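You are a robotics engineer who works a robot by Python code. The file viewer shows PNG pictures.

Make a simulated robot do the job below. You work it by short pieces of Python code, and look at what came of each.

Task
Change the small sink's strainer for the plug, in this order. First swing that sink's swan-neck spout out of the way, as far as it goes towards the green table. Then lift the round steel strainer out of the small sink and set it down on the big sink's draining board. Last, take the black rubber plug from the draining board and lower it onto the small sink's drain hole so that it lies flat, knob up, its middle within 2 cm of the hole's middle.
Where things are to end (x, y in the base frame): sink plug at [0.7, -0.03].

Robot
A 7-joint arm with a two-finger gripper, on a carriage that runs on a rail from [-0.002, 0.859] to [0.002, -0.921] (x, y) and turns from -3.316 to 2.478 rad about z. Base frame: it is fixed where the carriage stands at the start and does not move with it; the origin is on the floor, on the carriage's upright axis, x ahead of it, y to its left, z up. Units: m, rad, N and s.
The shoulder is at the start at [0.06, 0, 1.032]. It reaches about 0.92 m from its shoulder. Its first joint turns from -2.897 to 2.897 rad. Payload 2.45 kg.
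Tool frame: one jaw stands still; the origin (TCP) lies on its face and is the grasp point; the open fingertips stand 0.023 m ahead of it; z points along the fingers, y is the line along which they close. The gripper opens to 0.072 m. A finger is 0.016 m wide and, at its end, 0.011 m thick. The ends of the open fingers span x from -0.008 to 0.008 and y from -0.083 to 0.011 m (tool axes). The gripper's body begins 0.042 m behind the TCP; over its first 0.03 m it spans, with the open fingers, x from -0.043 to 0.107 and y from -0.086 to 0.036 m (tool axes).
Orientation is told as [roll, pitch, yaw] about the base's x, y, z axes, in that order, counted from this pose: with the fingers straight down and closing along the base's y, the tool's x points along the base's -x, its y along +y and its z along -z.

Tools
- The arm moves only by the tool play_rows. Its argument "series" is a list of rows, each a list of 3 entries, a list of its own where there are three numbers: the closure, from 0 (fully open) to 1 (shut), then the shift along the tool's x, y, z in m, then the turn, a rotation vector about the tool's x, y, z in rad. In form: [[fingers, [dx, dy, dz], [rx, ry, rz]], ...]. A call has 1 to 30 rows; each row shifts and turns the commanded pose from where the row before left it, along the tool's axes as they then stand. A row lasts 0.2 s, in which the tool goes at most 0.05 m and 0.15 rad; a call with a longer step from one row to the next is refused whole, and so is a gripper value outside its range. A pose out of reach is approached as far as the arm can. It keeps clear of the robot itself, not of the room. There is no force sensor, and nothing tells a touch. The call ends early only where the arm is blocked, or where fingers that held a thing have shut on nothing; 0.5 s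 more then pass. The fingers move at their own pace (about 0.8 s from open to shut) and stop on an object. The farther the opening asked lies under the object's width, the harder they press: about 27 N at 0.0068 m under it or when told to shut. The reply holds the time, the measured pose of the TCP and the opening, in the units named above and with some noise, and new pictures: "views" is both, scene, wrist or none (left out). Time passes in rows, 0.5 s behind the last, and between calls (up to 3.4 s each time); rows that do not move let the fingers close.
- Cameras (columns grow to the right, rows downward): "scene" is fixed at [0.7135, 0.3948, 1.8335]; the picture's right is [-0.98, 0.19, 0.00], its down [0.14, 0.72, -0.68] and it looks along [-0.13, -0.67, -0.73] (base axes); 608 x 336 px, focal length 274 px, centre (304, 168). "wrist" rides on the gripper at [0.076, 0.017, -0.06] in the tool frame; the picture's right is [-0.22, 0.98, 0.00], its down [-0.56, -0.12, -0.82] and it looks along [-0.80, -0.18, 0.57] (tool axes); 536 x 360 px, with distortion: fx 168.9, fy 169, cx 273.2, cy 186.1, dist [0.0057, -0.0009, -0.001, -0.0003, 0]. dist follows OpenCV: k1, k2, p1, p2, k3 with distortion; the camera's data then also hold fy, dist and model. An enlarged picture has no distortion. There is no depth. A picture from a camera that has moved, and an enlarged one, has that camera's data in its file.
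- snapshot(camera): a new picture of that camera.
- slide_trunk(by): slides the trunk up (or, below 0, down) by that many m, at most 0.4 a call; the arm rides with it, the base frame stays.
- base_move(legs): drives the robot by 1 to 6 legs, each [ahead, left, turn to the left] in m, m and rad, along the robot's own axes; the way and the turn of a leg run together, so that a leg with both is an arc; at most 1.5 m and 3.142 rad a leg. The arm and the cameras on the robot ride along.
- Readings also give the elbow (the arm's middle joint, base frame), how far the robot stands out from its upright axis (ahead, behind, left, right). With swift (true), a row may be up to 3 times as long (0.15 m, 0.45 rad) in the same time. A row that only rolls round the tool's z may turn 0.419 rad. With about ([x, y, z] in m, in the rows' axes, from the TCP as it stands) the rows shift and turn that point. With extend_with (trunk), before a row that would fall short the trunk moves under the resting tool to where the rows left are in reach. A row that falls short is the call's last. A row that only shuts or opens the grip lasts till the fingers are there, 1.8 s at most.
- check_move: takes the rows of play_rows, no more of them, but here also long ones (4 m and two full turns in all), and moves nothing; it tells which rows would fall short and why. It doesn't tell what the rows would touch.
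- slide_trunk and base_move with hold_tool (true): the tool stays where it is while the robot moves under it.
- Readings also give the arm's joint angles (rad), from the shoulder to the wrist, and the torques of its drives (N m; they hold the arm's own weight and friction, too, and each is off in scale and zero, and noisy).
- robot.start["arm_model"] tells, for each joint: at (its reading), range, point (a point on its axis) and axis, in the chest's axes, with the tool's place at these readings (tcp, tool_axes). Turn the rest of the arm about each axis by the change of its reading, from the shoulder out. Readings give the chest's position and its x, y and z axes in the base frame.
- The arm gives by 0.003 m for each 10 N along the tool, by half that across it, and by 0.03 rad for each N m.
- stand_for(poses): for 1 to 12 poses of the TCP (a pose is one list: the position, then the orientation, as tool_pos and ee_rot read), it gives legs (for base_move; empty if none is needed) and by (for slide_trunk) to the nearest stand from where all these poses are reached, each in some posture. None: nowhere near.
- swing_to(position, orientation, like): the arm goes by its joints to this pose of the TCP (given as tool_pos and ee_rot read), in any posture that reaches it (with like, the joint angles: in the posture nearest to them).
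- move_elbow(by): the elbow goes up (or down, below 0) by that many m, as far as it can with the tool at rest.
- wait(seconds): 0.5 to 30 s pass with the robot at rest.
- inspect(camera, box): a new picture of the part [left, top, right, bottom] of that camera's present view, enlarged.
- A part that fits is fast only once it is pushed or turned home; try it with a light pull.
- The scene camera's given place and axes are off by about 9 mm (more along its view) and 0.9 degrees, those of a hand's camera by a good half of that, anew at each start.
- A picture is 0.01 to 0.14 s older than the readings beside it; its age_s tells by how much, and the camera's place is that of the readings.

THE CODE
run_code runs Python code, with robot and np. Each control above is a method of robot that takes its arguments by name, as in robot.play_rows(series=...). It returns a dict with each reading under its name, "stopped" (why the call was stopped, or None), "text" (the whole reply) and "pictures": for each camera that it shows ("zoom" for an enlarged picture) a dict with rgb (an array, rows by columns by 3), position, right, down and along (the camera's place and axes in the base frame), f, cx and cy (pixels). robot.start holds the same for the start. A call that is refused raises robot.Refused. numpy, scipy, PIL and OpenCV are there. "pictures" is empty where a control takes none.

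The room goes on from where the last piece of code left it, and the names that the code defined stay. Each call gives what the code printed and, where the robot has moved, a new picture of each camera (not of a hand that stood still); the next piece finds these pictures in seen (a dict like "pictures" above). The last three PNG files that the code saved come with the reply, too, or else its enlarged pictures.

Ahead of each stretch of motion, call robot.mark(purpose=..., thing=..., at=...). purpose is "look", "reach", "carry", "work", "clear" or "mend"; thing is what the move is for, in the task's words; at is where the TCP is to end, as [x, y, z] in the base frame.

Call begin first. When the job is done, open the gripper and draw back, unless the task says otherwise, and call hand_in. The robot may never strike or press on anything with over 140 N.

Request:
begin()

```text
The code runs in /workdir/runs/start0.
time: 0.0
tool_pos: [0.3412, -0.2988, 1.2332]
ee_rot: [0.001, -0.001, 0.0]
finger_gap: 0.0722
joint angles: [0.873, 0.115, 0.068, 1.621, -0.518, 1.684, -1.314]
joint torques: [0.57, -14.65, 1.15, -8.86, -0.07, -0.14, 0.1]
elbow: [0.1149, -0.0645, 1.4322]
trunk travel left (down, up): [-0.515, 0.075]
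robot x, y, heading: [0.004, 0.0016, -0.002]
stands out: [0.401, 0.228, 1.069, 1.131]
chest position: [0.0002, -0.0012, 1.0337]
chest axes: [[1.0, 0.0, 0.0], [0.0, 1.0, 0.0], [0.0, 0.0, 1.0]]
at 0 s; pictures: scene, wrist
```

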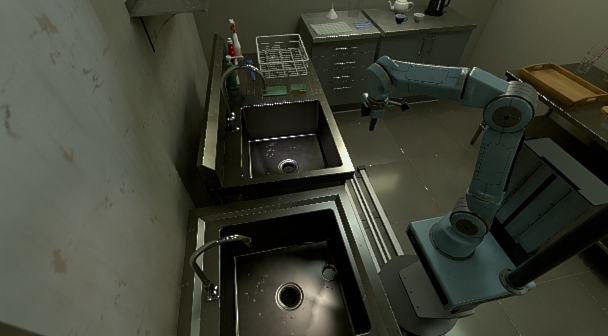

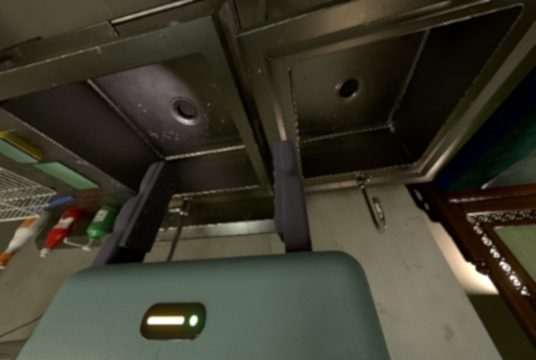

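```python
import json
from PIL import Image
s=robot.start
for k,v in s.items():
    if k not in('pictures',): print(k, v)
for c,p in s['pictures'].items():
    print(c,{k:v for k,v in p.items() if k!='rgb'})
im=Image.fromarray(s['pictures']['scene']['rgb']).resize((1824,1008),Image.LANCZOS); im.save('a.png')
im=Image.fromarray(s['pictures']['wrist']['rgb']).resize((1608,1080),Image.LANCZOS); im.save('b.png')
```

```text
stopped None
text time: 0.0
tool_pos: [0.3412, -0.2988, 1.2332]
ee_rot: [0.001, -0.001, 0.0]
finger_gap: 0.0722
joint angles: [0.873, 0.115, 0.068, 1.621, -0.518, 1.684, -1.314]
joint torques: [0.57, -14.65, 1.15, -8.86, -0.07, -0.14, 0.1]
elbow: [0.1149, -0.0645, 1.4322]
trunk travel left (down, up): [-0.515, 0.075]
robot x, y, heading: [0.004, 0.0016, -0.002]
stands out: [0.401, 0.228, 1.069, 1.131]
chest position: [0.0002, -0.0012, 1.0337]
chest axes: [[1.0, 0.0, 0.0], [0.0, 1.0, 0.0], [0.0, 0.0, 1.0]]
time 0.0
tool_pos [0.3412, -0.2988, 1.2332]
ee_rot [0.001, -0.001, 0.0]
finger_gap 0.0722
joint angles [0.873, 0.115, 0.068, 1.621, -0.518, 1.684, -1.314]
joint torques [0.57, -14.65, 1.15, -8.86, -0.07, -0.14, 0.1]
elbow [0.1149, -0.0645, 1.4322]
trunk travel left (down, up) [-0.515, 0.075]
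robot x, y, heading [0.004, 0.0016, -0.002]
stands out [0.401, 0.228, 1.069, 1.131]
chest position [0.0002, -0.0012, 1.0337]
chest axes [[1.0, 0.0, 0.0], [0.0, 1.0, 0.0], [0.0, 0.0, 1.0]]
arm_model {'at': [0.87197, 0.11572, 0.06754, 1.62159, -0.51836, 1.68389, -1.31423], 'range': [[-2.86234, 2.86234], [-1.46608, 2.05949], [-2.56563, 2.56563], [0.03491, 2.56563], [-2.86234, 2.86234], [-2.86234, 2.86234], [-3.00197, 3.00197]], 'point': [[0.06, 0.0, -0.1684], [0.06, 0.0, 0.0], [0.069, -0.0108, 0.1209], [0.1165, -0.0633, 0.3988], [0.1917, -0.1417, 0.4193], [0.3426, -0.2981, 0.3829], [0.3426, -0.2981, 0.3129]], 'axis': [[0.0, 0.0, -1.0], [0.7656, 0.6433, 0.0], [0.0743, -0.0884, 0.9933], [0.7208, 0.6931, 0.0078], [0.6845, -0.71, -0.1655], [0.8377, 0.2197, -0.5001], [0.0001, 0.0, -1.0]], 'slides': [False, False, False, False, False, False, False], 'tcp': [0.3426, -0.2981, 0.2013], 'tool_axes': [[-1.0, 0.0001, -0.0001], [0.0001, 1.0, 0.0], [0.0001, 0.0, -1.0]]}
scene {'position': array([0.7135, 0.3948, 1.8335]), 'right': array([-0.9813,  0.1925,  0.    ]), 'down': array([ 0.1407,  0.7171, -0.6827]), 'along': array([-0.1314, -0.6699, -0.7307]), 'f': 274.0, 'cx': 304.0, 'cy': 168.0, 'age_s': 0.057}
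wrist {'position': array([ 0.2682, -0.2824,  1.2936]), 'right': array([2.168e-01, 9.762e-01, 5.000e-04]), 'down': array([ 0.5602, -0.1248,  0.8189]), 'along': array([ 0.7995, -0.1772, -0.5739]), 'f': 168.9, 'cx': 273.2, 'cy': 186.1, 'fy': 169.0, 'dist': array([ 0.0057, -0.0009, -0.001 , -0.0003,  0.    ]), 'model': 'radial', 'age_s': 0.046}
at 0 s; pictures: a.png, b.png
```

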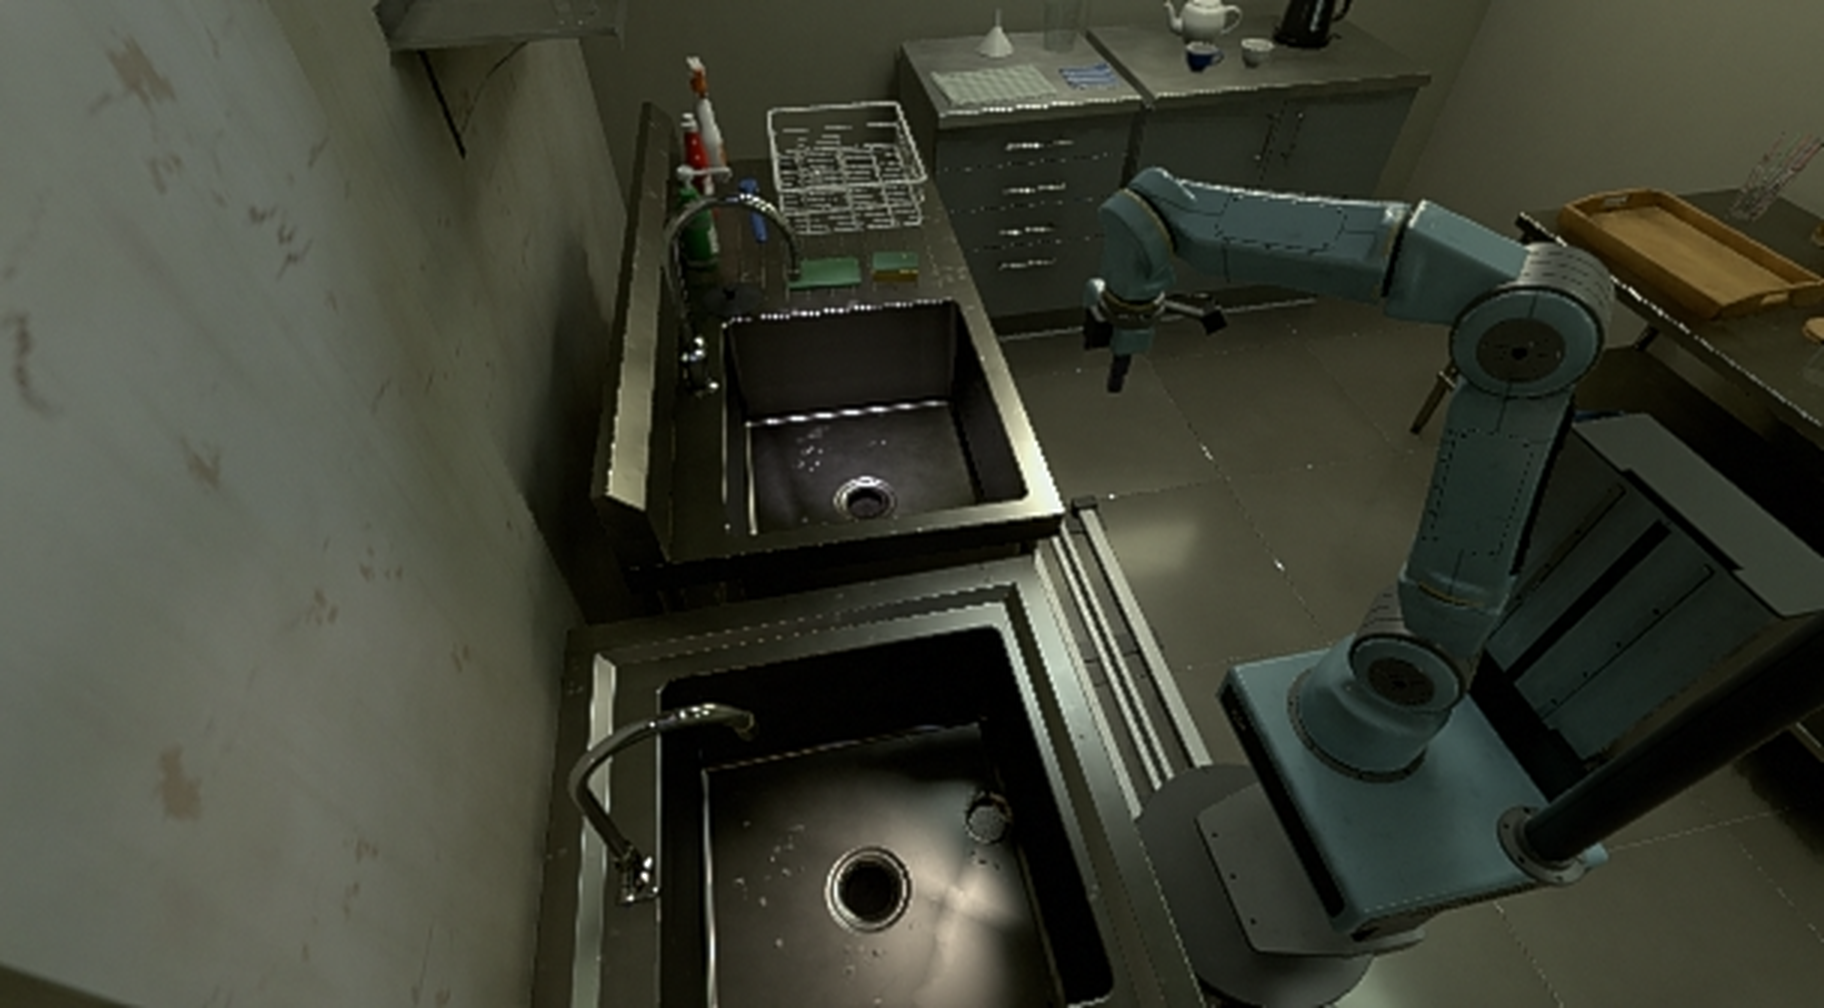

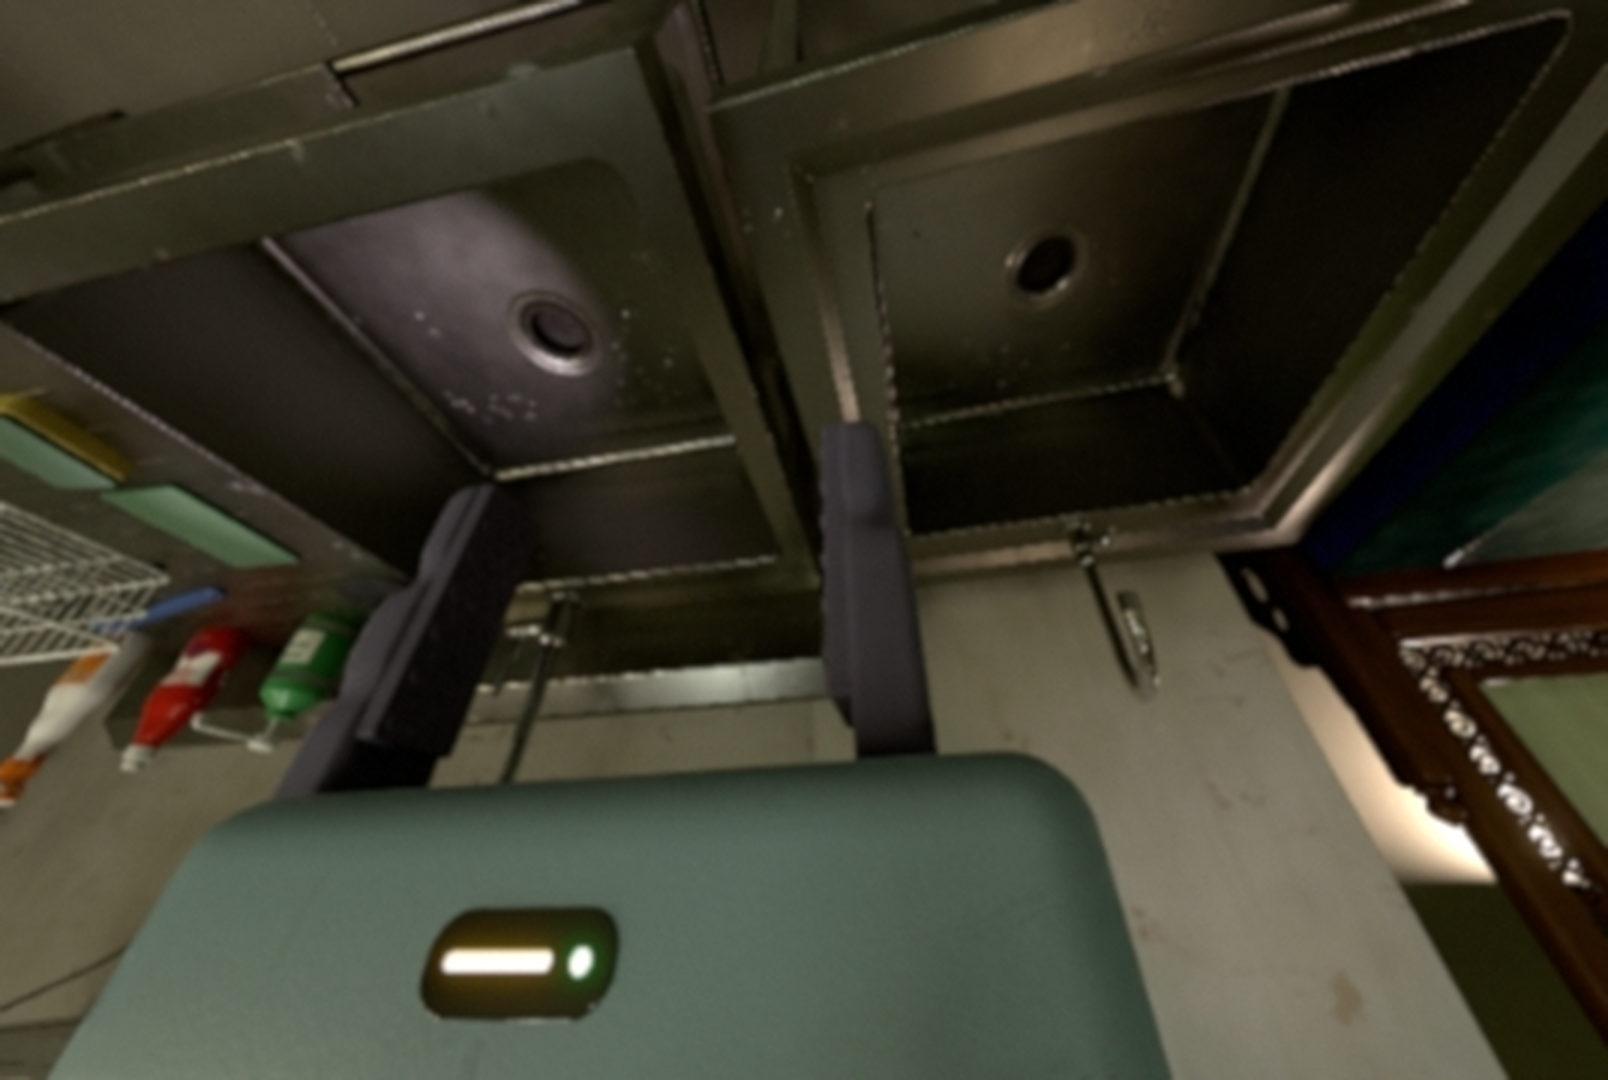

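```python
def zoom(cam,box,name=None,gain=1.0):
    r=robot.inspect(camera=cam,box=box)
    p=r['pictures']['zoom']
    if name:
        a=p['rgb'].astype(float)/255
        a=(a**(1/gain)*255).clip(0,255).astype(np.uint8)
        im=Image.fromarray(a)
        if max(im.size)<900: im=im.resize((im.size[0]*2,im.size[1]*2),Image.LANCZOS)
        im.save(name)
    return p
z1=zoom('scene',[175,220,275,315],'a.png',1.5)
z2=zoom('scene',[305,250,355,300],'b.png',1.5)
z3=zoom('scene',[215,70,275,130],'c.png',1.8)
for p in(z1,z2,z3): print(p['rgb'].shape,{k:v for k,v in p.items() if k!='rgb'})
```

```text
(336, 608, 3) {'position': array([0.7135, 0.3948, 1.8335]), 'right': array([-0.9813,  0.1925,  0.    ]), 'down': array([ 0.1407,  0.7171, -0.6827]), 'along': array([-0.1314, -0.6699, -0.7307]), 'f': 968.9, 'cx': 583.4, 'cy': -183.9, 'age_s': 0.057}
(336, 608, 3) {'position': array([0.7135, 0.3948, 1.8335]), 'right': array([-0.9813,  0.1925,  0.    ]), 'down': array([ 0.1407,  0.7171, -0.6827]), 'along': array([-0.1314, -0.6699, -0.7307]), 'f': 1840.9, 'cx': 129.3, 'cy': -551.0, 'age_s': 0.057}
(336, 608, 3) {'position': array([0.7135, 0.3948, 1.8335]), 'right': array([-0.9813,  0.1925,  0.    ]), 'down': array([ 0.1407,  0.7171, -0.6827]), 'along': array([-0.1314, -0.6699, -0.7307]), 'f': 1534.1, 'cx': 634.4, 'cy': 548.8, 'age_s': 0.057}
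at 0 s; pictures: a.png, b.png, c.png
```

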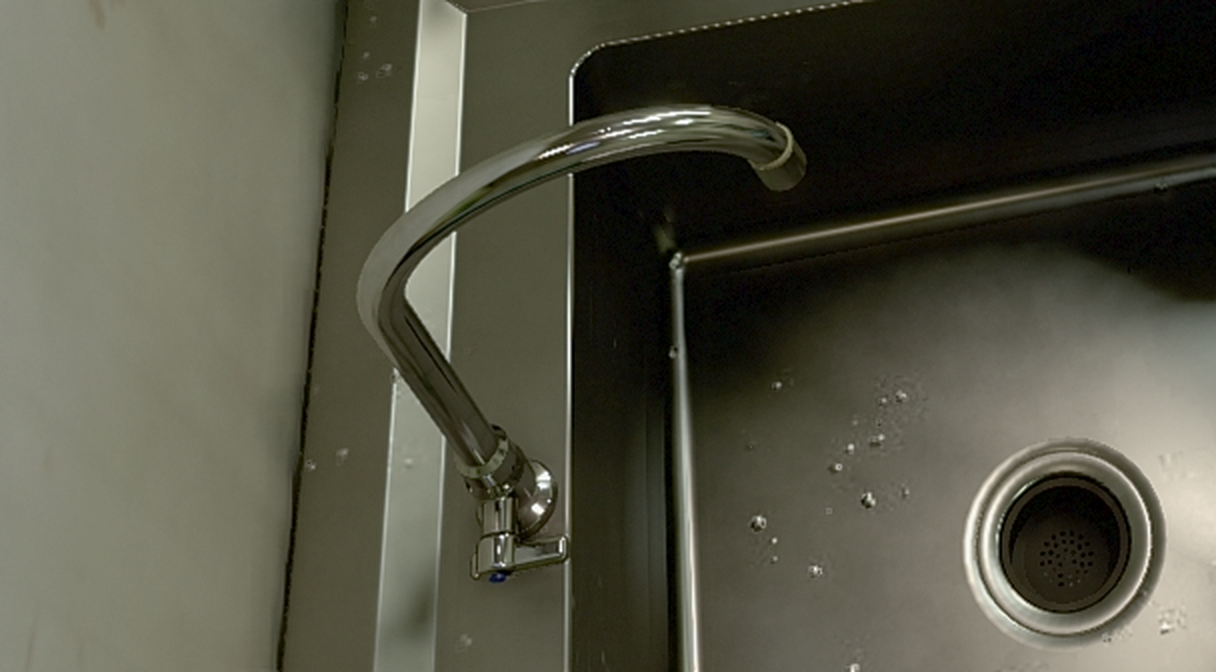

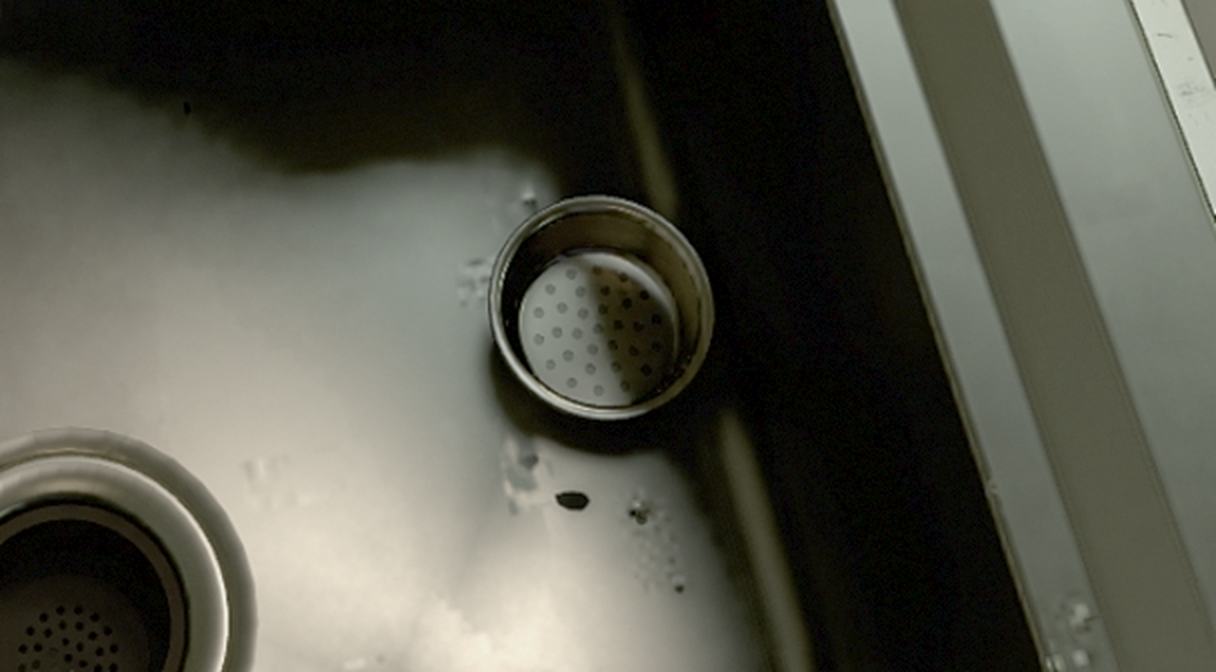

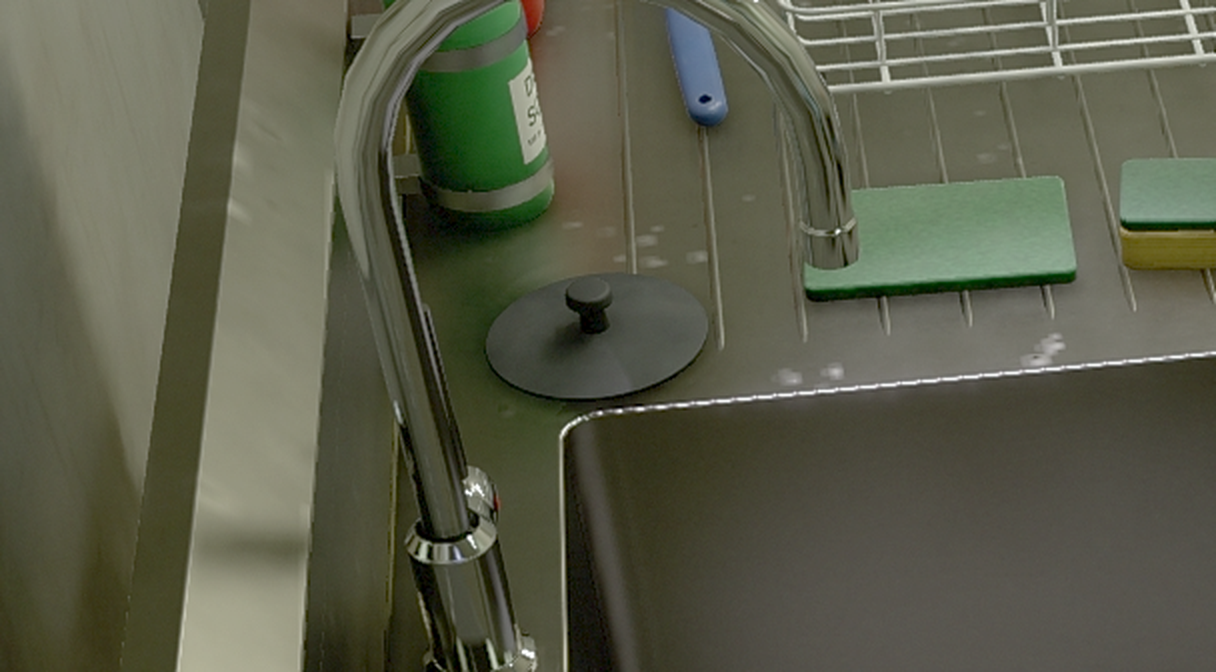

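```python
w1=zoom('wrist',[330,160,410,240],'a.png',1.6)
w2=zoom('wrist',[280,20,430,140],'b.png',1.8)
w3=zoom('wrist',[60,150,210,270],'c.png',1.8)
for p in(w1,w2,w3): print(p['rgb'].shape,{k:v for k,v in p.items() if k!='rgb'})
```

```text
(357, 536, 3) {'position': array([ 0.2682, -0.2824,  1.2936]), 'right': array([2.168e-01, 9.762e-01, 5.000e-04]), 'down': array([ 0.5602, -0.1248,  0.8189]), 'along': array([ 0.7995, -0.1772, -0.5739]), 'f': 755.2, 'cx': -164.2, 'cy': 116.2, 'age_s': 0.046}
(357, 536, 3) {'position': array([ 0.2682, -0.2824,  1.2936]), 'right': array([2.168e-01, 9.762e-01, 5.000e-04]), 'down': array([ 0.5602, -0.1248,  0.8189]), 'along': array([ 0.7995, -0.1772, -0.5739]), 'f': 506.7, 'cx': 23.4, 'cy': 494.3, 'age_s': 0.046}
(357, 536, 3) {'position': array([ 0.2682, -0.2824,  1.2936]), 'right': array([2.168e-01, 9.762e-01, 5.000e-04]), 'down': array([ 0.5602, -0.1248,  0.8189]), 'along': array([ 0.7995, -0.1772, -0.5739]), 'f': 503.9, 'cx': 677.6, 'cy': 107.3, 'age_s': 0.046}
at 0 s; pictures: a.png, b.png, c.png
```

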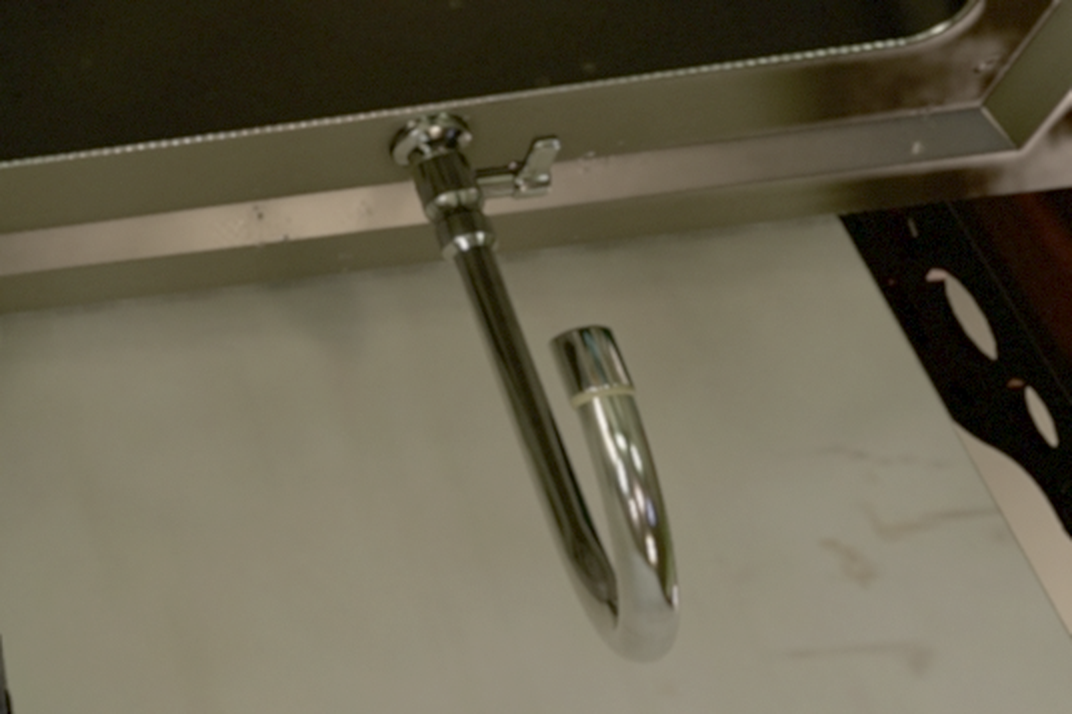

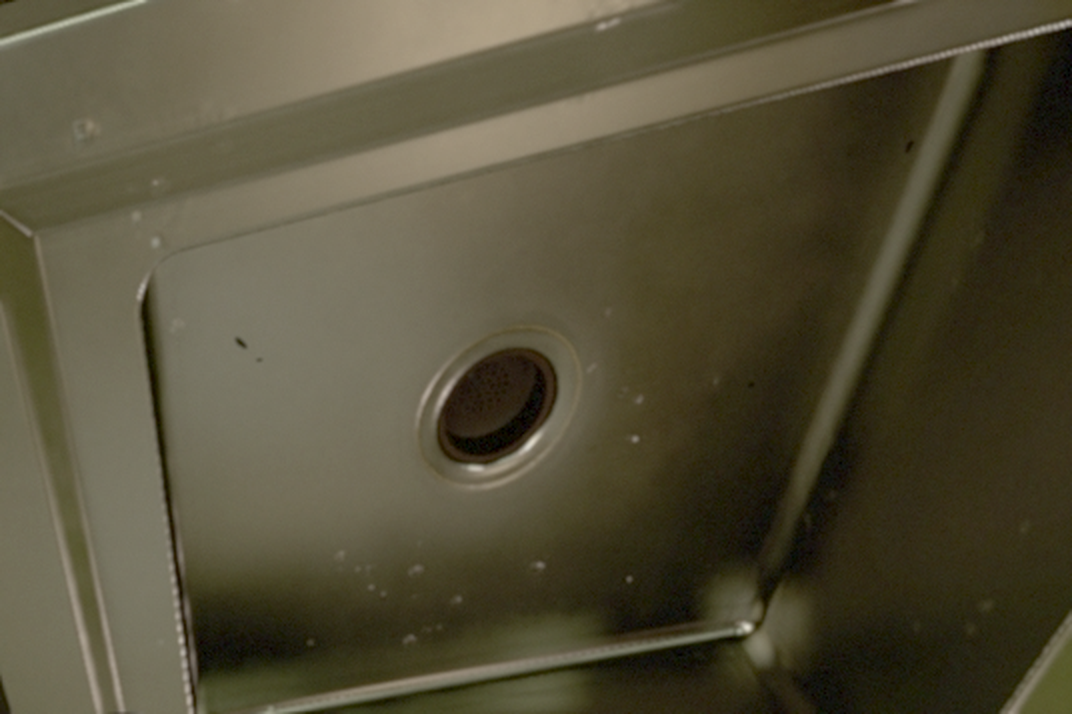

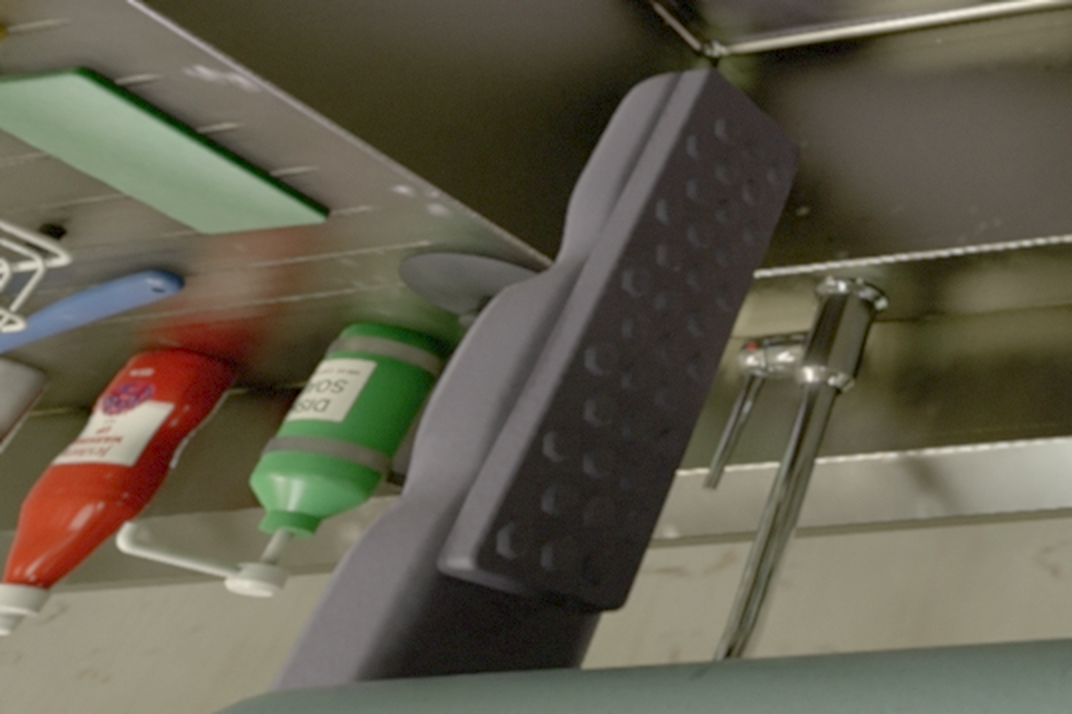

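```python
import cv2
from scipy.spatial.transform import Rotation as Rot
def ray(p,u,v):
    if 'dist' in p and p.get('dist') is not None:
        K=np.array([[p['f'],0,p['cx']],[0,p.get('fy',p['f']),p['cy']],[0,0,1]])
        x,y=cv2.undistortPoints(np.array([[[u,v]]],float),K,np.array(p['dist'],float))[0,0]
    else:
        x=(u-p['cx'])/p['f']; y=(v-p['cy'])/p['f']
    d=np.array(p['along'])+x*np.array(p['right'])+y*np.array(p['down'])
    return np.array(p['position'],float), d/np.linalg.norm(d)
def tri(*rays):
    A=np.zeros((3,3));b=np.zeros(3)
    for o,d in rays:
        M=np.eye(3)-np.outer(d,d);A+=M;b+=M@o
    X=np.linalg.solve(A,b)
    return X.round(4),[round(float(np.linalg.norm(np.cross(X-o,d))),4) for o,d in rays]
def onz(r,z):
    o,d=r; return (o+d*(z-o[2])/d[2]).round(4)
def proj(p,X):
    v=np.array(X,float)-p['position']; z=v@p['along']
    return np.array([p['cx']+p['f']*(v@p['right'])/z, p['cy']+p['f']*(v@p['down'])/z])
def r2(p,u,v): return ray(p,u/2,v/2)
print('outlet',tri(r2(z1,785,172),r2(w1,581,336)))
print('ring',tri(r2(z1,772,148),r2(w1,603,395)))
print('base',tri(r2(z1,525,497),r2(w1,431,140)))
print('collar',tri(r2(z1,484,457),r2(w1,468,246)))
print('handle tip',tri(r2(z1,565,548),r2(w1,547,143)))
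print('drain',tri(r2(z1,1065,543),r2(w2,497,406)))
print('plug',tri(r2(z3,597,338),r2(w3,480,283)))
print('pad corner',tri(r2(z3,808,290),r2(w3,326,216)))
print('pad corner2',tri(r2(z3,1075,270),r2(w3,80,72)))
print('brush hole',tri(r2(z3,706,99),r2(w3,160,284)))
print('big collar',tri(r2(z3,451,537),r2(w3,822,378)))
S=s['pictures']['scene'];W=s['pictures']['wrist']
def r3(p,u,v): return ray(p,u/3,v/3)
print('big drain',tri(r3(S,865,497),r3(W,556,331)))
print('big sink front corner',tri(r3(S,1062,512),r3(W,636,48)))
print('small sink outer corner',tri(r3(S,1033,556),r3(W,712,106)))
print('small sink bowl corner',tri(r3(S,998,627),r3(W,872,188)))
```

```text
outlet (array([ 0.8039, -0.0604,  1.0077]), [0.0004, 0.0004])
ring (array([ 0.8063, -0.0602,  1.0312]), [0.0007, 0.0007])
base (array([ 0.9724, -0.0228,  0.7904]), [0.0009, 0.0009])
collar (array([ 0.9774, -0.0211,  0.8552]), [0.0018, 0.0018])
handle tip (array([0.9445, 0.0186, 0.8213]), [0.0008, 0.0008])
drain (array([ 0.6968, -0.0365,  0.5124]), [0.0007, 0.0007])
plug (array([ 0.7969, -1.1251,  0.8721]), [0.0014, 0.0014])
pad corner (array([ 0.6784, -1.1182,  0.8898]), [0.0039, 0.0039])
pad corner2 (array([ 0.5301, -1.1076,  0.8902]), [0.0047, 0.0047])
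brush hole (array([ 0.72  , -1.3322,  0.8931]), [0.0043, 0.0043])
big collar (array([ 0.8645, -0.8332,  0.9566]), [0.0031, 0.0031])
big drain (array([ 0.5838, -0.7371,  0.6273]), [0.0087, 0.0087])
big sink front corner (array([ 0.3177, -0.401 ,  0.8947]), [0.0039, 0.0039])
small sink outer corner (array([ 0.3632, -0.3828,  0.8217]), [0.0021, 0.0021])
small sink bowl corner (array([ 0.4466, -0.2782,  0.7969]), [0.0027, 0.0027])
at 0 s; pictures: none, as the robot has not moved
```

```python
z4=zoom('scene',[220,25,335,112],'a.png',1.6)
z5=zoom('scene',[350,52,420,135],'b.png',1.8)
w4=zoom('wrist',[0,90,130,240],'c.png',1.6)
```

```text
at 0 s; pictures: a.png, b.png, c.png
```

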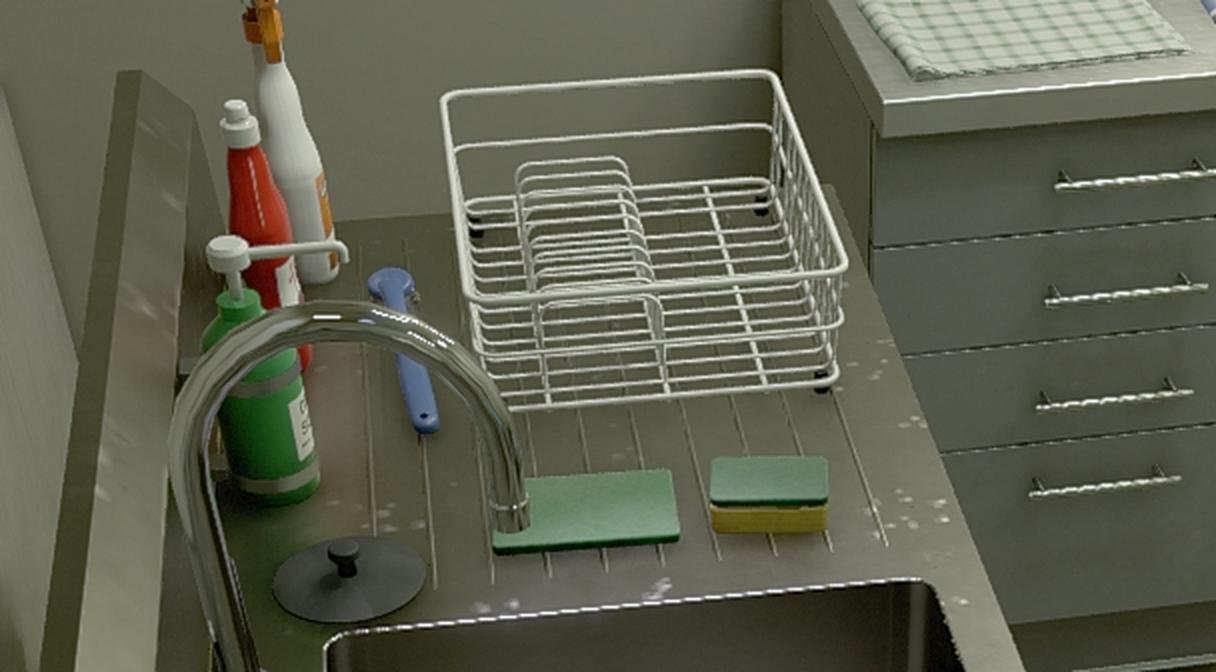

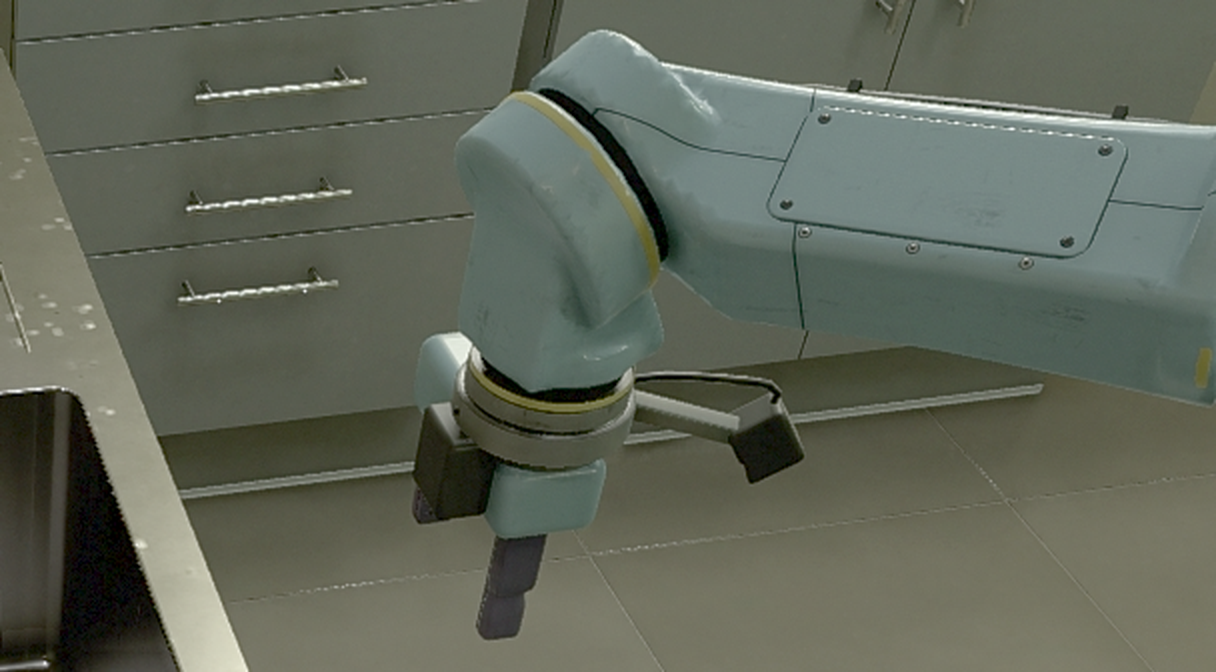

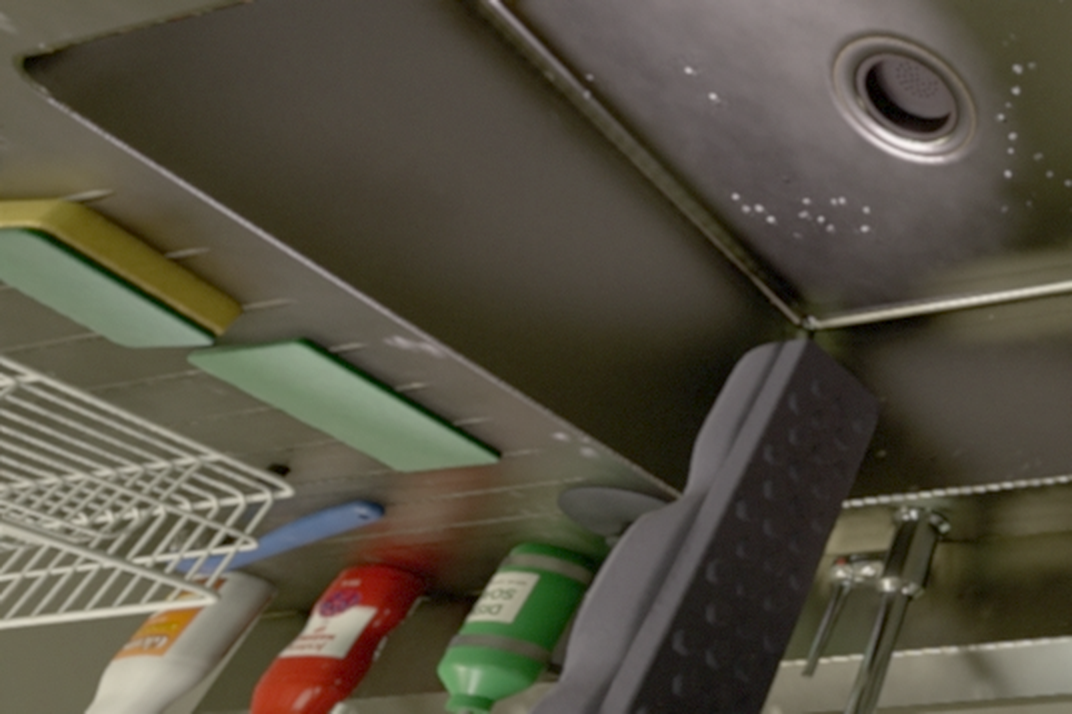

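```python
from scipy.optimize import least_squares
R0=np.array([[-1,0,0],[0,1,0],[0,0,-1.]])
def rpy2R(r): return Rot.from_euler('xyz',r).as_matrix()@R0
def R2rpy(R): return Rot.from_matrix(R@R0.T).as_euler('xyz')
def isscene(p): return abs(p['position'][2]-1.8335)<1e-3
CAL={'s':np.zeros(6),'w':np.zeros(6)}
def campose(p,cal=None):
    cal=cal or CAL
    c=cal['s' if isscene(p) else 'w']
    R=np.array([p['right'],p['down'],p['along']]).T
    return np.array(p['position'])+R@c[:3], R@Rot.from_rotvec(c[3:]).as_matrix()
def norm_xy(p,u,v):
    if p.get('dist') is not None:
        K=np.array([[p['f'],0,p['cx']],[0,p.get('fy',p['f']),p['cy']],[0,0,1]])
        return cv2.undistortPoints(np.array([[[u,v]]],float),K,np.array(p['dist'],float))[0,0]
    return np.array([(u-p['cx'])/p['f'],(v-p['cy'])/p['f']])
def ray(p,u,v):
    o,R=campose(p); d=R@np.r_[norm_xy(p,u,v),1]; return o,d/np.linalg.norm(d)
def proj(p,X):
    o,R=campose(p); v=(np.array(X,float)-o)@R
    return np.stack([p['cx']+p['f']*v[...,0]/v[...,2],p['cy']+p['f']*v[...,1]/v[...,2]],-1)
OBS={}
def add(n,*obs): OBS.setdefault(n,[]).extend([(p,u/2,v/2) for p,u,v in obs])
add('ring',(z1,772,148),(w1,603,395))
add('base',(z1,525,497),(w1,431,140))
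add('collar',(z1,484,457),(w1,468,246))
add('handle',(z1,565,548),(w1,547,143))
add('drain',(z1,1065,543),(w2,497,406))
add('padA',(z3,808,290),(w3,326,216),(w4,499,458))
add('padB',(z3,1075,270),(w3,78,70),(w4,297,341))
add('brush',(z3,706,99),(w3,160,284))
add('g1',(z4,831,551),(w4,110,193))
add('g2',(z4,775,557),(w4,208,251))
add('g3',(z4,719,560),(w4,290,301),(z3,1135,310))
add('g4',(z4,664,566),(w4,364,345),(z3,1053,318))
add('g5',(z4,607,572),(w4,426,384),(z3,970,326))
add('g6',(z4,550,577),(w4,480,419),(z3,888,334))
add('d1',(z3,833,371),(w3,401,190))
add('d2',(z3,789,378),(w3,436,209))
add('bigcollar',(z3,451,537),(w3,822,378))
add('pump',(z4,228,253),(w3,256,580))
add('ftip',(z5,499,633))
PRI={'ftip':(np.array([0.3415,-0.2985+0.007,1.2335-0.023]),np.array([.002,.003,.003])),
     'drain':(np.array([0.70,-0.03,0.5]),np.array([.003,.003,1]))}
LEVEL=[['g1','g2','g3','g4','g5','g6','d1','d2']]
def bundle():
    names=list(OBS)
    X0=[]
    for n in names:
        X0.append(tri(*[ray(*o) for o in OBS[n]])[0] if len(OBS[n])>1 else PRI[n][0])
    nx={n:[norm_xy(*o) for o in OBS[n]] for n in names}
    def f(x):
        cal={'s':x[:6],'w':x[6:12]}; P=x[12:].reshape(-1,3)
        r=list(x[:3]/np.array([.005,.005,.009]))+list(x[3:6]/.009)+list(x[6:9]/np.array([.003,.003,.005]))+list(x[9:12]/.005)
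        for n,X in zip(names,P):
            for (p,u,v),xy in zip(OBS[n],nx[n]):
                o,R=campose(p,cal); c=(X-o)@R
                sg=np.hypot(1.2/p['f'],0.0003 if isscene(p) else 0.002)
                r+=list((c[:2]/c[2]-xy)/sg)
            if n in PRI: r+=list((X-PRI[n][0])/PRI[n][1])
        for L in LEVEL:
            zz=np.array([P[names.index(n)][2] for n in L]); r+=list((zz-zz.mean())/.001)
        return np.array(r)
    res=least_squares(f,np.r_[CAL['s'],CAL['w'],np.ravel(X0)],loss='soft_l1')
    CAL['s']=res.x[:6];CAL['w']=res.x[6:12]
    print('cal',CAL['s'].round(4),CAL['w'].round(4),'rms',np.sqrt((res.fun**2).mean()).round(2))
    return {n:X.round(4) for n,X in zip(names,res.x[12:].reshape(-1,3))}
np.set_printoptions(suppress=True,linewidth=160)
P=bundle()
for k,v in P.items(): print(k,v)
r=robot.check_move(series=[[0,[-0.3,0.2,0.1],[0,-1.2,0]]]); print(r)
```

```text
cal [-0.0014  0.0038  0.0038 -0.0047 -0.0015  0.0018] [ 0.0015 -0.0015  0.0015  0.0011  0.0039  0.0008] rms 0.45
ring [ 0.8097 -0.0552  1.028 ]
base [ 0.9759 -0.0171  0.7865]
collar [ 0.9804 -0.0154  0.8511]
handle [0.9478 0.0242 0.8178]
drain [ 0.7009 -0.0304  0.505 ]
padA [ 0.6818 -1.1118  0.8831]
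padB [ 0.5333 -1.1044  0.8814]
brush [ 0.7228 -1.3223  0.8875]
g1 [ 0.4146 -1.0689  0.8744]
g2 [ 0.4604 -1.0697  0.8744]
g3 [ 0.5052 -1.0722  0.8745]
g4 [ 0.5505 -1.0732  0.8744]
g5 [ 0.5961 -1.0756  0.8742]
g6 [ 0.6415 -1.0774  0.8742]
d1 [ 0.6754 -1.0448  0.8745]
d2 [ 0.6994 -1.0429  0.8744]
bigcollar [ 0.8677 -0.8289  0.9505]
pump [ 0.8522 -1.2543  1.0775]
ftip [ 0.3408 -0.293   1.2145]
{'stopped': None, 'text': 'every row is in reach', 'every row is in reach': '', 'pictures': {}}
at 0 s; pictures: scene, wrist
```

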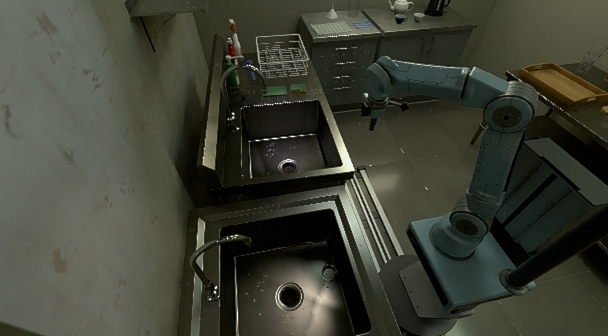

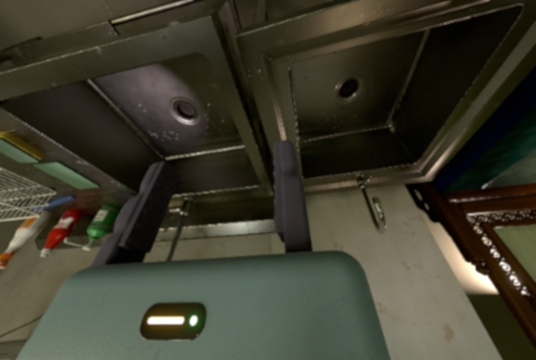

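```python
def onplane(r,p0,n):
    o,d=r; return (o+d*((np.array(p0)-o)@n)/(d@n)).round(4)
piv=np.array([0.978,-0.0165,0.79]); out=P['ring']
e=(out-piv);e[2]=0;print('radius',np.linalg.norm(e));e/=np.linalg.norm(e);print('ang',np.degrees(np.arctan2(e[1],e[0])));n=np.cross(e,[0,0,1])
for uv in [(484,457),(440,390),(400,332),(382,295),(395,255),(440,212),(500,178),(570,150),(640,132),(700,127),(745,135),(772,148),(785,168)]:
    X=onplane(r2(z1,*uv),piv,n); print(uv,X,round((X-piv)@e,4))
print('tube dia', 47/2/z1['f']*((np.array([0.87,-0.04,1.11])-z1['position'])@z1['along']))
print('aerator dia', 67/2/w1['f']*((out-w1['position'])@w1['along']))
print('bowl rim corners', [onz(r3(S,*uv),0.787) for uv in [(660,682),(1000,625),(1117,992),(660,1000)]])
print('bowl rim corners w', [onz(r3(W,*uv),0.787) for uv in [(868,185),(1575,10),(1250,490),(905,538)]])
print('outer rim', [onz(r3(S,*uv),0.812) for uv in [(567,630),(1033,556),(1200,1000),(530,1000),(597,655),(1017,585)]])
print('floor corners', [onz(r3(S,*uv),0.51) for uv in [(705,770),(980,722),(1062,990),(712,1000)]], onz(r2(w2,747,628),0.51))
for z in (0.53,0.54,0.55):
    pts=np.array([onz(r2(z2,*uv),z) for uv in [(489,305),(714,310),(600,195),(605,420)]]);print('strainer',z,pts.mean(0),np.linalg.norm(pts[0]-pts[1]),np.linalg.norm(pts[2]-pts[3]))
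print('str bottom',[onz(r2(z2,*uv),0.508) for uv in [(519,328),(679,330),(598,250),(599,329)]])
print('fillet',[onz(r2(z2,*uv),0.512) for uv in [(660,190),(735,430),(790,650)]])
print('board');zb=0.8745
for nme,uv in dict(plugL=(273,585),plugR=(426,573),plugN=(345,622),plugF=(355,537),pad_far_r=(671,477),pad_near_r=(680,542),pad_near_l=(494,554),sponge_nl=(712,534),sponge_nr=(826,530),rack_foot=(822,390),edge1=(1015,625),edge2=(835,187),bowlR=(930,577),bowlL=(322,633),brush=(427,435),bottle=(275,503)).items():
    print(nme,onz(r2(z4,*uv),zb))
print('sponge top far',onz(r2(z4,712,460),zb+.03),onz(r2(z4,826,458),zb+.03),onz(r2(z4,826,496),zb+.03))
print('rack top corner',tri(r2(z4,472,300),r2(w4,215,598)),'low',tri(r2(z4,490,411),r2(w4,292,491)))
print('rack top near r',onz(r2(z4,845,268),1.0))
pb=P['bigcollar']
for uv in [(195,450),(240,355),(340,322),(450,365),(505,450),(512,530)]:
    print('big spout',onplane(r2(z4,*uv),pb,np.array([0.04,1,0])))
print('pump nozzle',tri(r2(z4,343,247),r2(w3,124,543)))
print('big handle tip', tri(r2(z3,425,308),r2(w3,710,486)))
```

```text
radius 0.17269215384608533
ang -167.0501455267212
(484, 457) [ 0.9807 -0.0159  0.8483] -0.0028
(440, 390) [ 0.9794 -0.0162  0.9315] -0.0014
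(400, 332) [ 0.9791 -0.0162  0.996 ] -0.0011
(382, 295) [ 0.9765 -0.0168  1.0315] 0.0015
(395, 255) [ 0.9637 -0.0198  1.0584] 0.0147
(440, 212) [ 0.9405 -0.0251  1.0777] 0.0385
(500, 178) [ 0.9145 -0.0311  1.086 ] 0.0652
(570, 150) [ 0.8859 -0.0377  1.0873] 0.0945
(640, 132) [ 0.8582 -0.044   1.0811] 0.1229
(700, 127) [ 0.8353 -0.0493  1.0677] 0.1464
(745, 135) [ 0.819  -0.0531  1.0479] 0.1632
(772, 148) [ 0.8099 -0.0551  1.0288] 0.1725
(785, 168) [ 0.8071 -0.0558  1.0076] 0.1754
tube dia 0.01938816384043761
aerator dia 0.024180028965836865
bowl rim corners [array([ 0.9544, -0.2795,  0.787 ]), array([ 0.4487, -0.2796,  0.787 ]), array([0.4503, 0.2196, 0.787 ]), array([0.9497, 0.1291, 0.787 ])]
bowl rim corners w [array([ 0.4448, -0.2759,  0.787 ]), array([0.4498, 0.2096, 0.787 ]), array([0.9401, 0.2157, 0.787 ]), array([ 0.9451, -0.2841,  0.787 ])]
outer rim [array([ 1.0845, -0.3791,  0.812 ]), array([ 0.3688, -0.3805,  0.812 ]), array([0.3715, 0.2483, 0.812 ]), array([1.0821, 0.1083, 0.812 ]), array([ 1.0383, -0.3261,  0.812 ]), array([ 0.4098, -0.3299,  0.812 ])]
floor corners [array([ 0.9418, -0.2725,  0.51  ]), array([ 0.4661, -0.2685,  0.51  ]), array([0.4552, 0.1556, 0.51  ]), array([0.9406, 0.0726, 0.51  ])] [0.9459 0.2134 0.51  ]
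strainer 0.53 [ 0.497975 -0.0931    0.53    ] 0.07977624959848642 0.08042810454063927
strainer 0.54 [ 0.49965 -0.08935  0.54   ] 0.07904960467959342 0.07979799496227961
strainer 0.55 [ 0.501325 -0.0856    0.55    ] 0.07844214428481674 0.07909399471514887
str bottom [array([ 0.5255, -0.0996,  0.508 ]), array([ 0.4693, -0.0877,  0.508 ]), array([ 0.4904, -0.1217,  0.508 ]), array([ 0.4974, -0.0936,  0.508 ])]
fillet [array([ 0.4631, -0.1374,  0.512 ]), array([ 0.4602, -0.0484,  0.512 ]), array([0.4624, 0.0257, 0.512 ])]
board
plugL [ 0.8593 -1.1081  0.8745]
plugR [ 0.7387 -1.1013  0.8745]
plugN [ 0.8054 -1.0455  0.8745]
plugF [ 0.7919 -1.1652  0.8745]
pad_far_r [ 0.5249 -1.2057  0.8745]
pad_near_r [ 0.5324 -1.1057  0.8745]
pad_near_l [ 0.6827 -1.1179  0.8745]
sponge_nl [ 0.505  -1.1123  0.8745]
sponge_nr [ 0.4123 -1.0998  0.8745]
rack_foot [ 0.3709 -1.3237  0.8745]
edge1 [ 0.2948 -0.9393  0.8745]
edge2 [ 0.2771 -1.7259  0.8745]
bowlR [ 0.3443 -1.0166  0.8745]
bowlL [ 0.8236 -1.0341  0.8745]
brush [ 0.7227 -1.3153  0.8745]
bottle [ 0.8549 -1.2303  0.8745]
sponge top far [ 0.4936 -1.1749  0.9045] [ 0.4004 -1.1594  0.9045] [ 0.4119 -1.102   0.9045]
rack top corner (array([ 0.6696, -1.2977,  1.0015]), [0.0011, 0.0011]) low (array([ 0.6657, -1.3063,  0.8981]), [0.0021, 0.0021])
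rack top near r [ 0.3574 -1.2932  1.    ]
big spout [ 0.8609 -0.8286  1.1516]
big spout [ 0.8222 -0.8271  1.2102]
big spout [ 0.7611 -0.8246  1.2258]
big spout [ 0.7006 -0.8222  1.1937]
big spout [ 0.6739 -0.8211  1.1345]
big spout [ 0.6756 -0.8212  1.0777]
pump nozzle (array([ 0.7648, -1.249 ,  1.0765]), [0.0003, 0.0003])
big handle tip (array([ 0.8627, -0.8901,  1.0329]), [0.0021, 0.0021])
at 0 s; pictures: none, as the robot has not moved
```

```python
def isscene(p): return p['rgb'].shape[1]==608
AM=s['arm_model']; Q0=np.array(AM['at']); AX=np.array(AM['axis']);AX/=np.linalg.norm(AX,axis=1)[:,None]; PT=np.array(AM['point']); LIM=np.array(AM['range'])
def fk(q,chest=(0,0,1.0325),hd=0.):
    R=Rot.from_euler('z',hd).as_matrix();t=np.array(chest,float);pts=[];axs=[]
    for i in range(7):
        pts.append(R@PT[i]+t);axs.append(R@AX[i])
        Ri=Rot.from_rotvec(AX[i]*(q[i]-Q0[i])).as_matrix()
        t=t+R@(PT[i]-Ri@PT[i]);R=R@Ri
    return R@np.array(AM['tcp'])+t, R@np.array(AM['tool_axes']).T, np.array(pts),np.array(axs)
def ik(p,R,q,chest=(0,0,1.0325),hd=0.,w3=0.02):
    qq=np.array(q,float)
    def f(x):
        a,b,_,_=fk(x,chest,hd); return np.r_[(a-p)*10,Rot.from_matrix(b@R.T).as_rotvec()*3,0.01*(x-qq),w3*x[2]]
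    r=least_squares(f,np.clip(qq,LIM[:,0]+1e-4,LIM[:,1]-1e-4),bounds=(LIM[:,0],LIM[:,1]))
    return r.x,np.linalg.norm(r.fun[:6])
def ori(yaw,pitch=0,roll=0):
    # degrees; pitch>0: fingers lean ahead (along heading yaw); roll about the heading axis
    return Rot.from_euler('xyz',np.radians([roll,-pitch,yaw])).as_matrix()@R0
def rows_from(p,R,poses):
    out=[]
    for g,p2,R2 in poses:
        out.append([float(g),[float(v) for v in R.T@(np.array(p2)-p)],[float(v) for v in Rot.from_matrix(R.T@R2).as_rotvec()]]);p,R=np.array(p2),R2
    return out
p0=np.array([0.3426,-0.2981,1.2333])
print(ori(0,90).round(2))
for x in (0.955,0.965,0.970,0.974,0.98):
    r=robot.check_move(series=rows_from(p0,R0,[(0,[0.74,-0.05,1.02],ori(0,85)),(0,[x,0,1.016],ori(0,89))])); print(x,r['text'])
print(robot.stand_for(poses=[[0.80,-0.04,1.016,*R2rpy(ori(0,89))],[0.968,0.17,1.016,*R2rpy(ori(0,89))]])['text'])
r=robot.snapshot(camera='wrist');print(r['text'],r['pictures']['wrist']['position'])
```

```text
[[-0.  0.  1.]
 [ 0.  1.  0.]
 [-1.  0. -0.]]
0.955 every row is in reach
0.965 every row is in reach
0.97 every row is in reach
0.974 every row is in reach
0.98 would fall short: row 2 (row 2: the arm is stretched; short by 0.007 m and 0.0 rad; no clear posture reaches the last pose from here; with extend_with the robot looks for a place from which the rows are in reach)
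legs: None
by: None
taken [ 0.2682 -0.2824  1.2936]
at 0 s; pictures: scene, wrist
```

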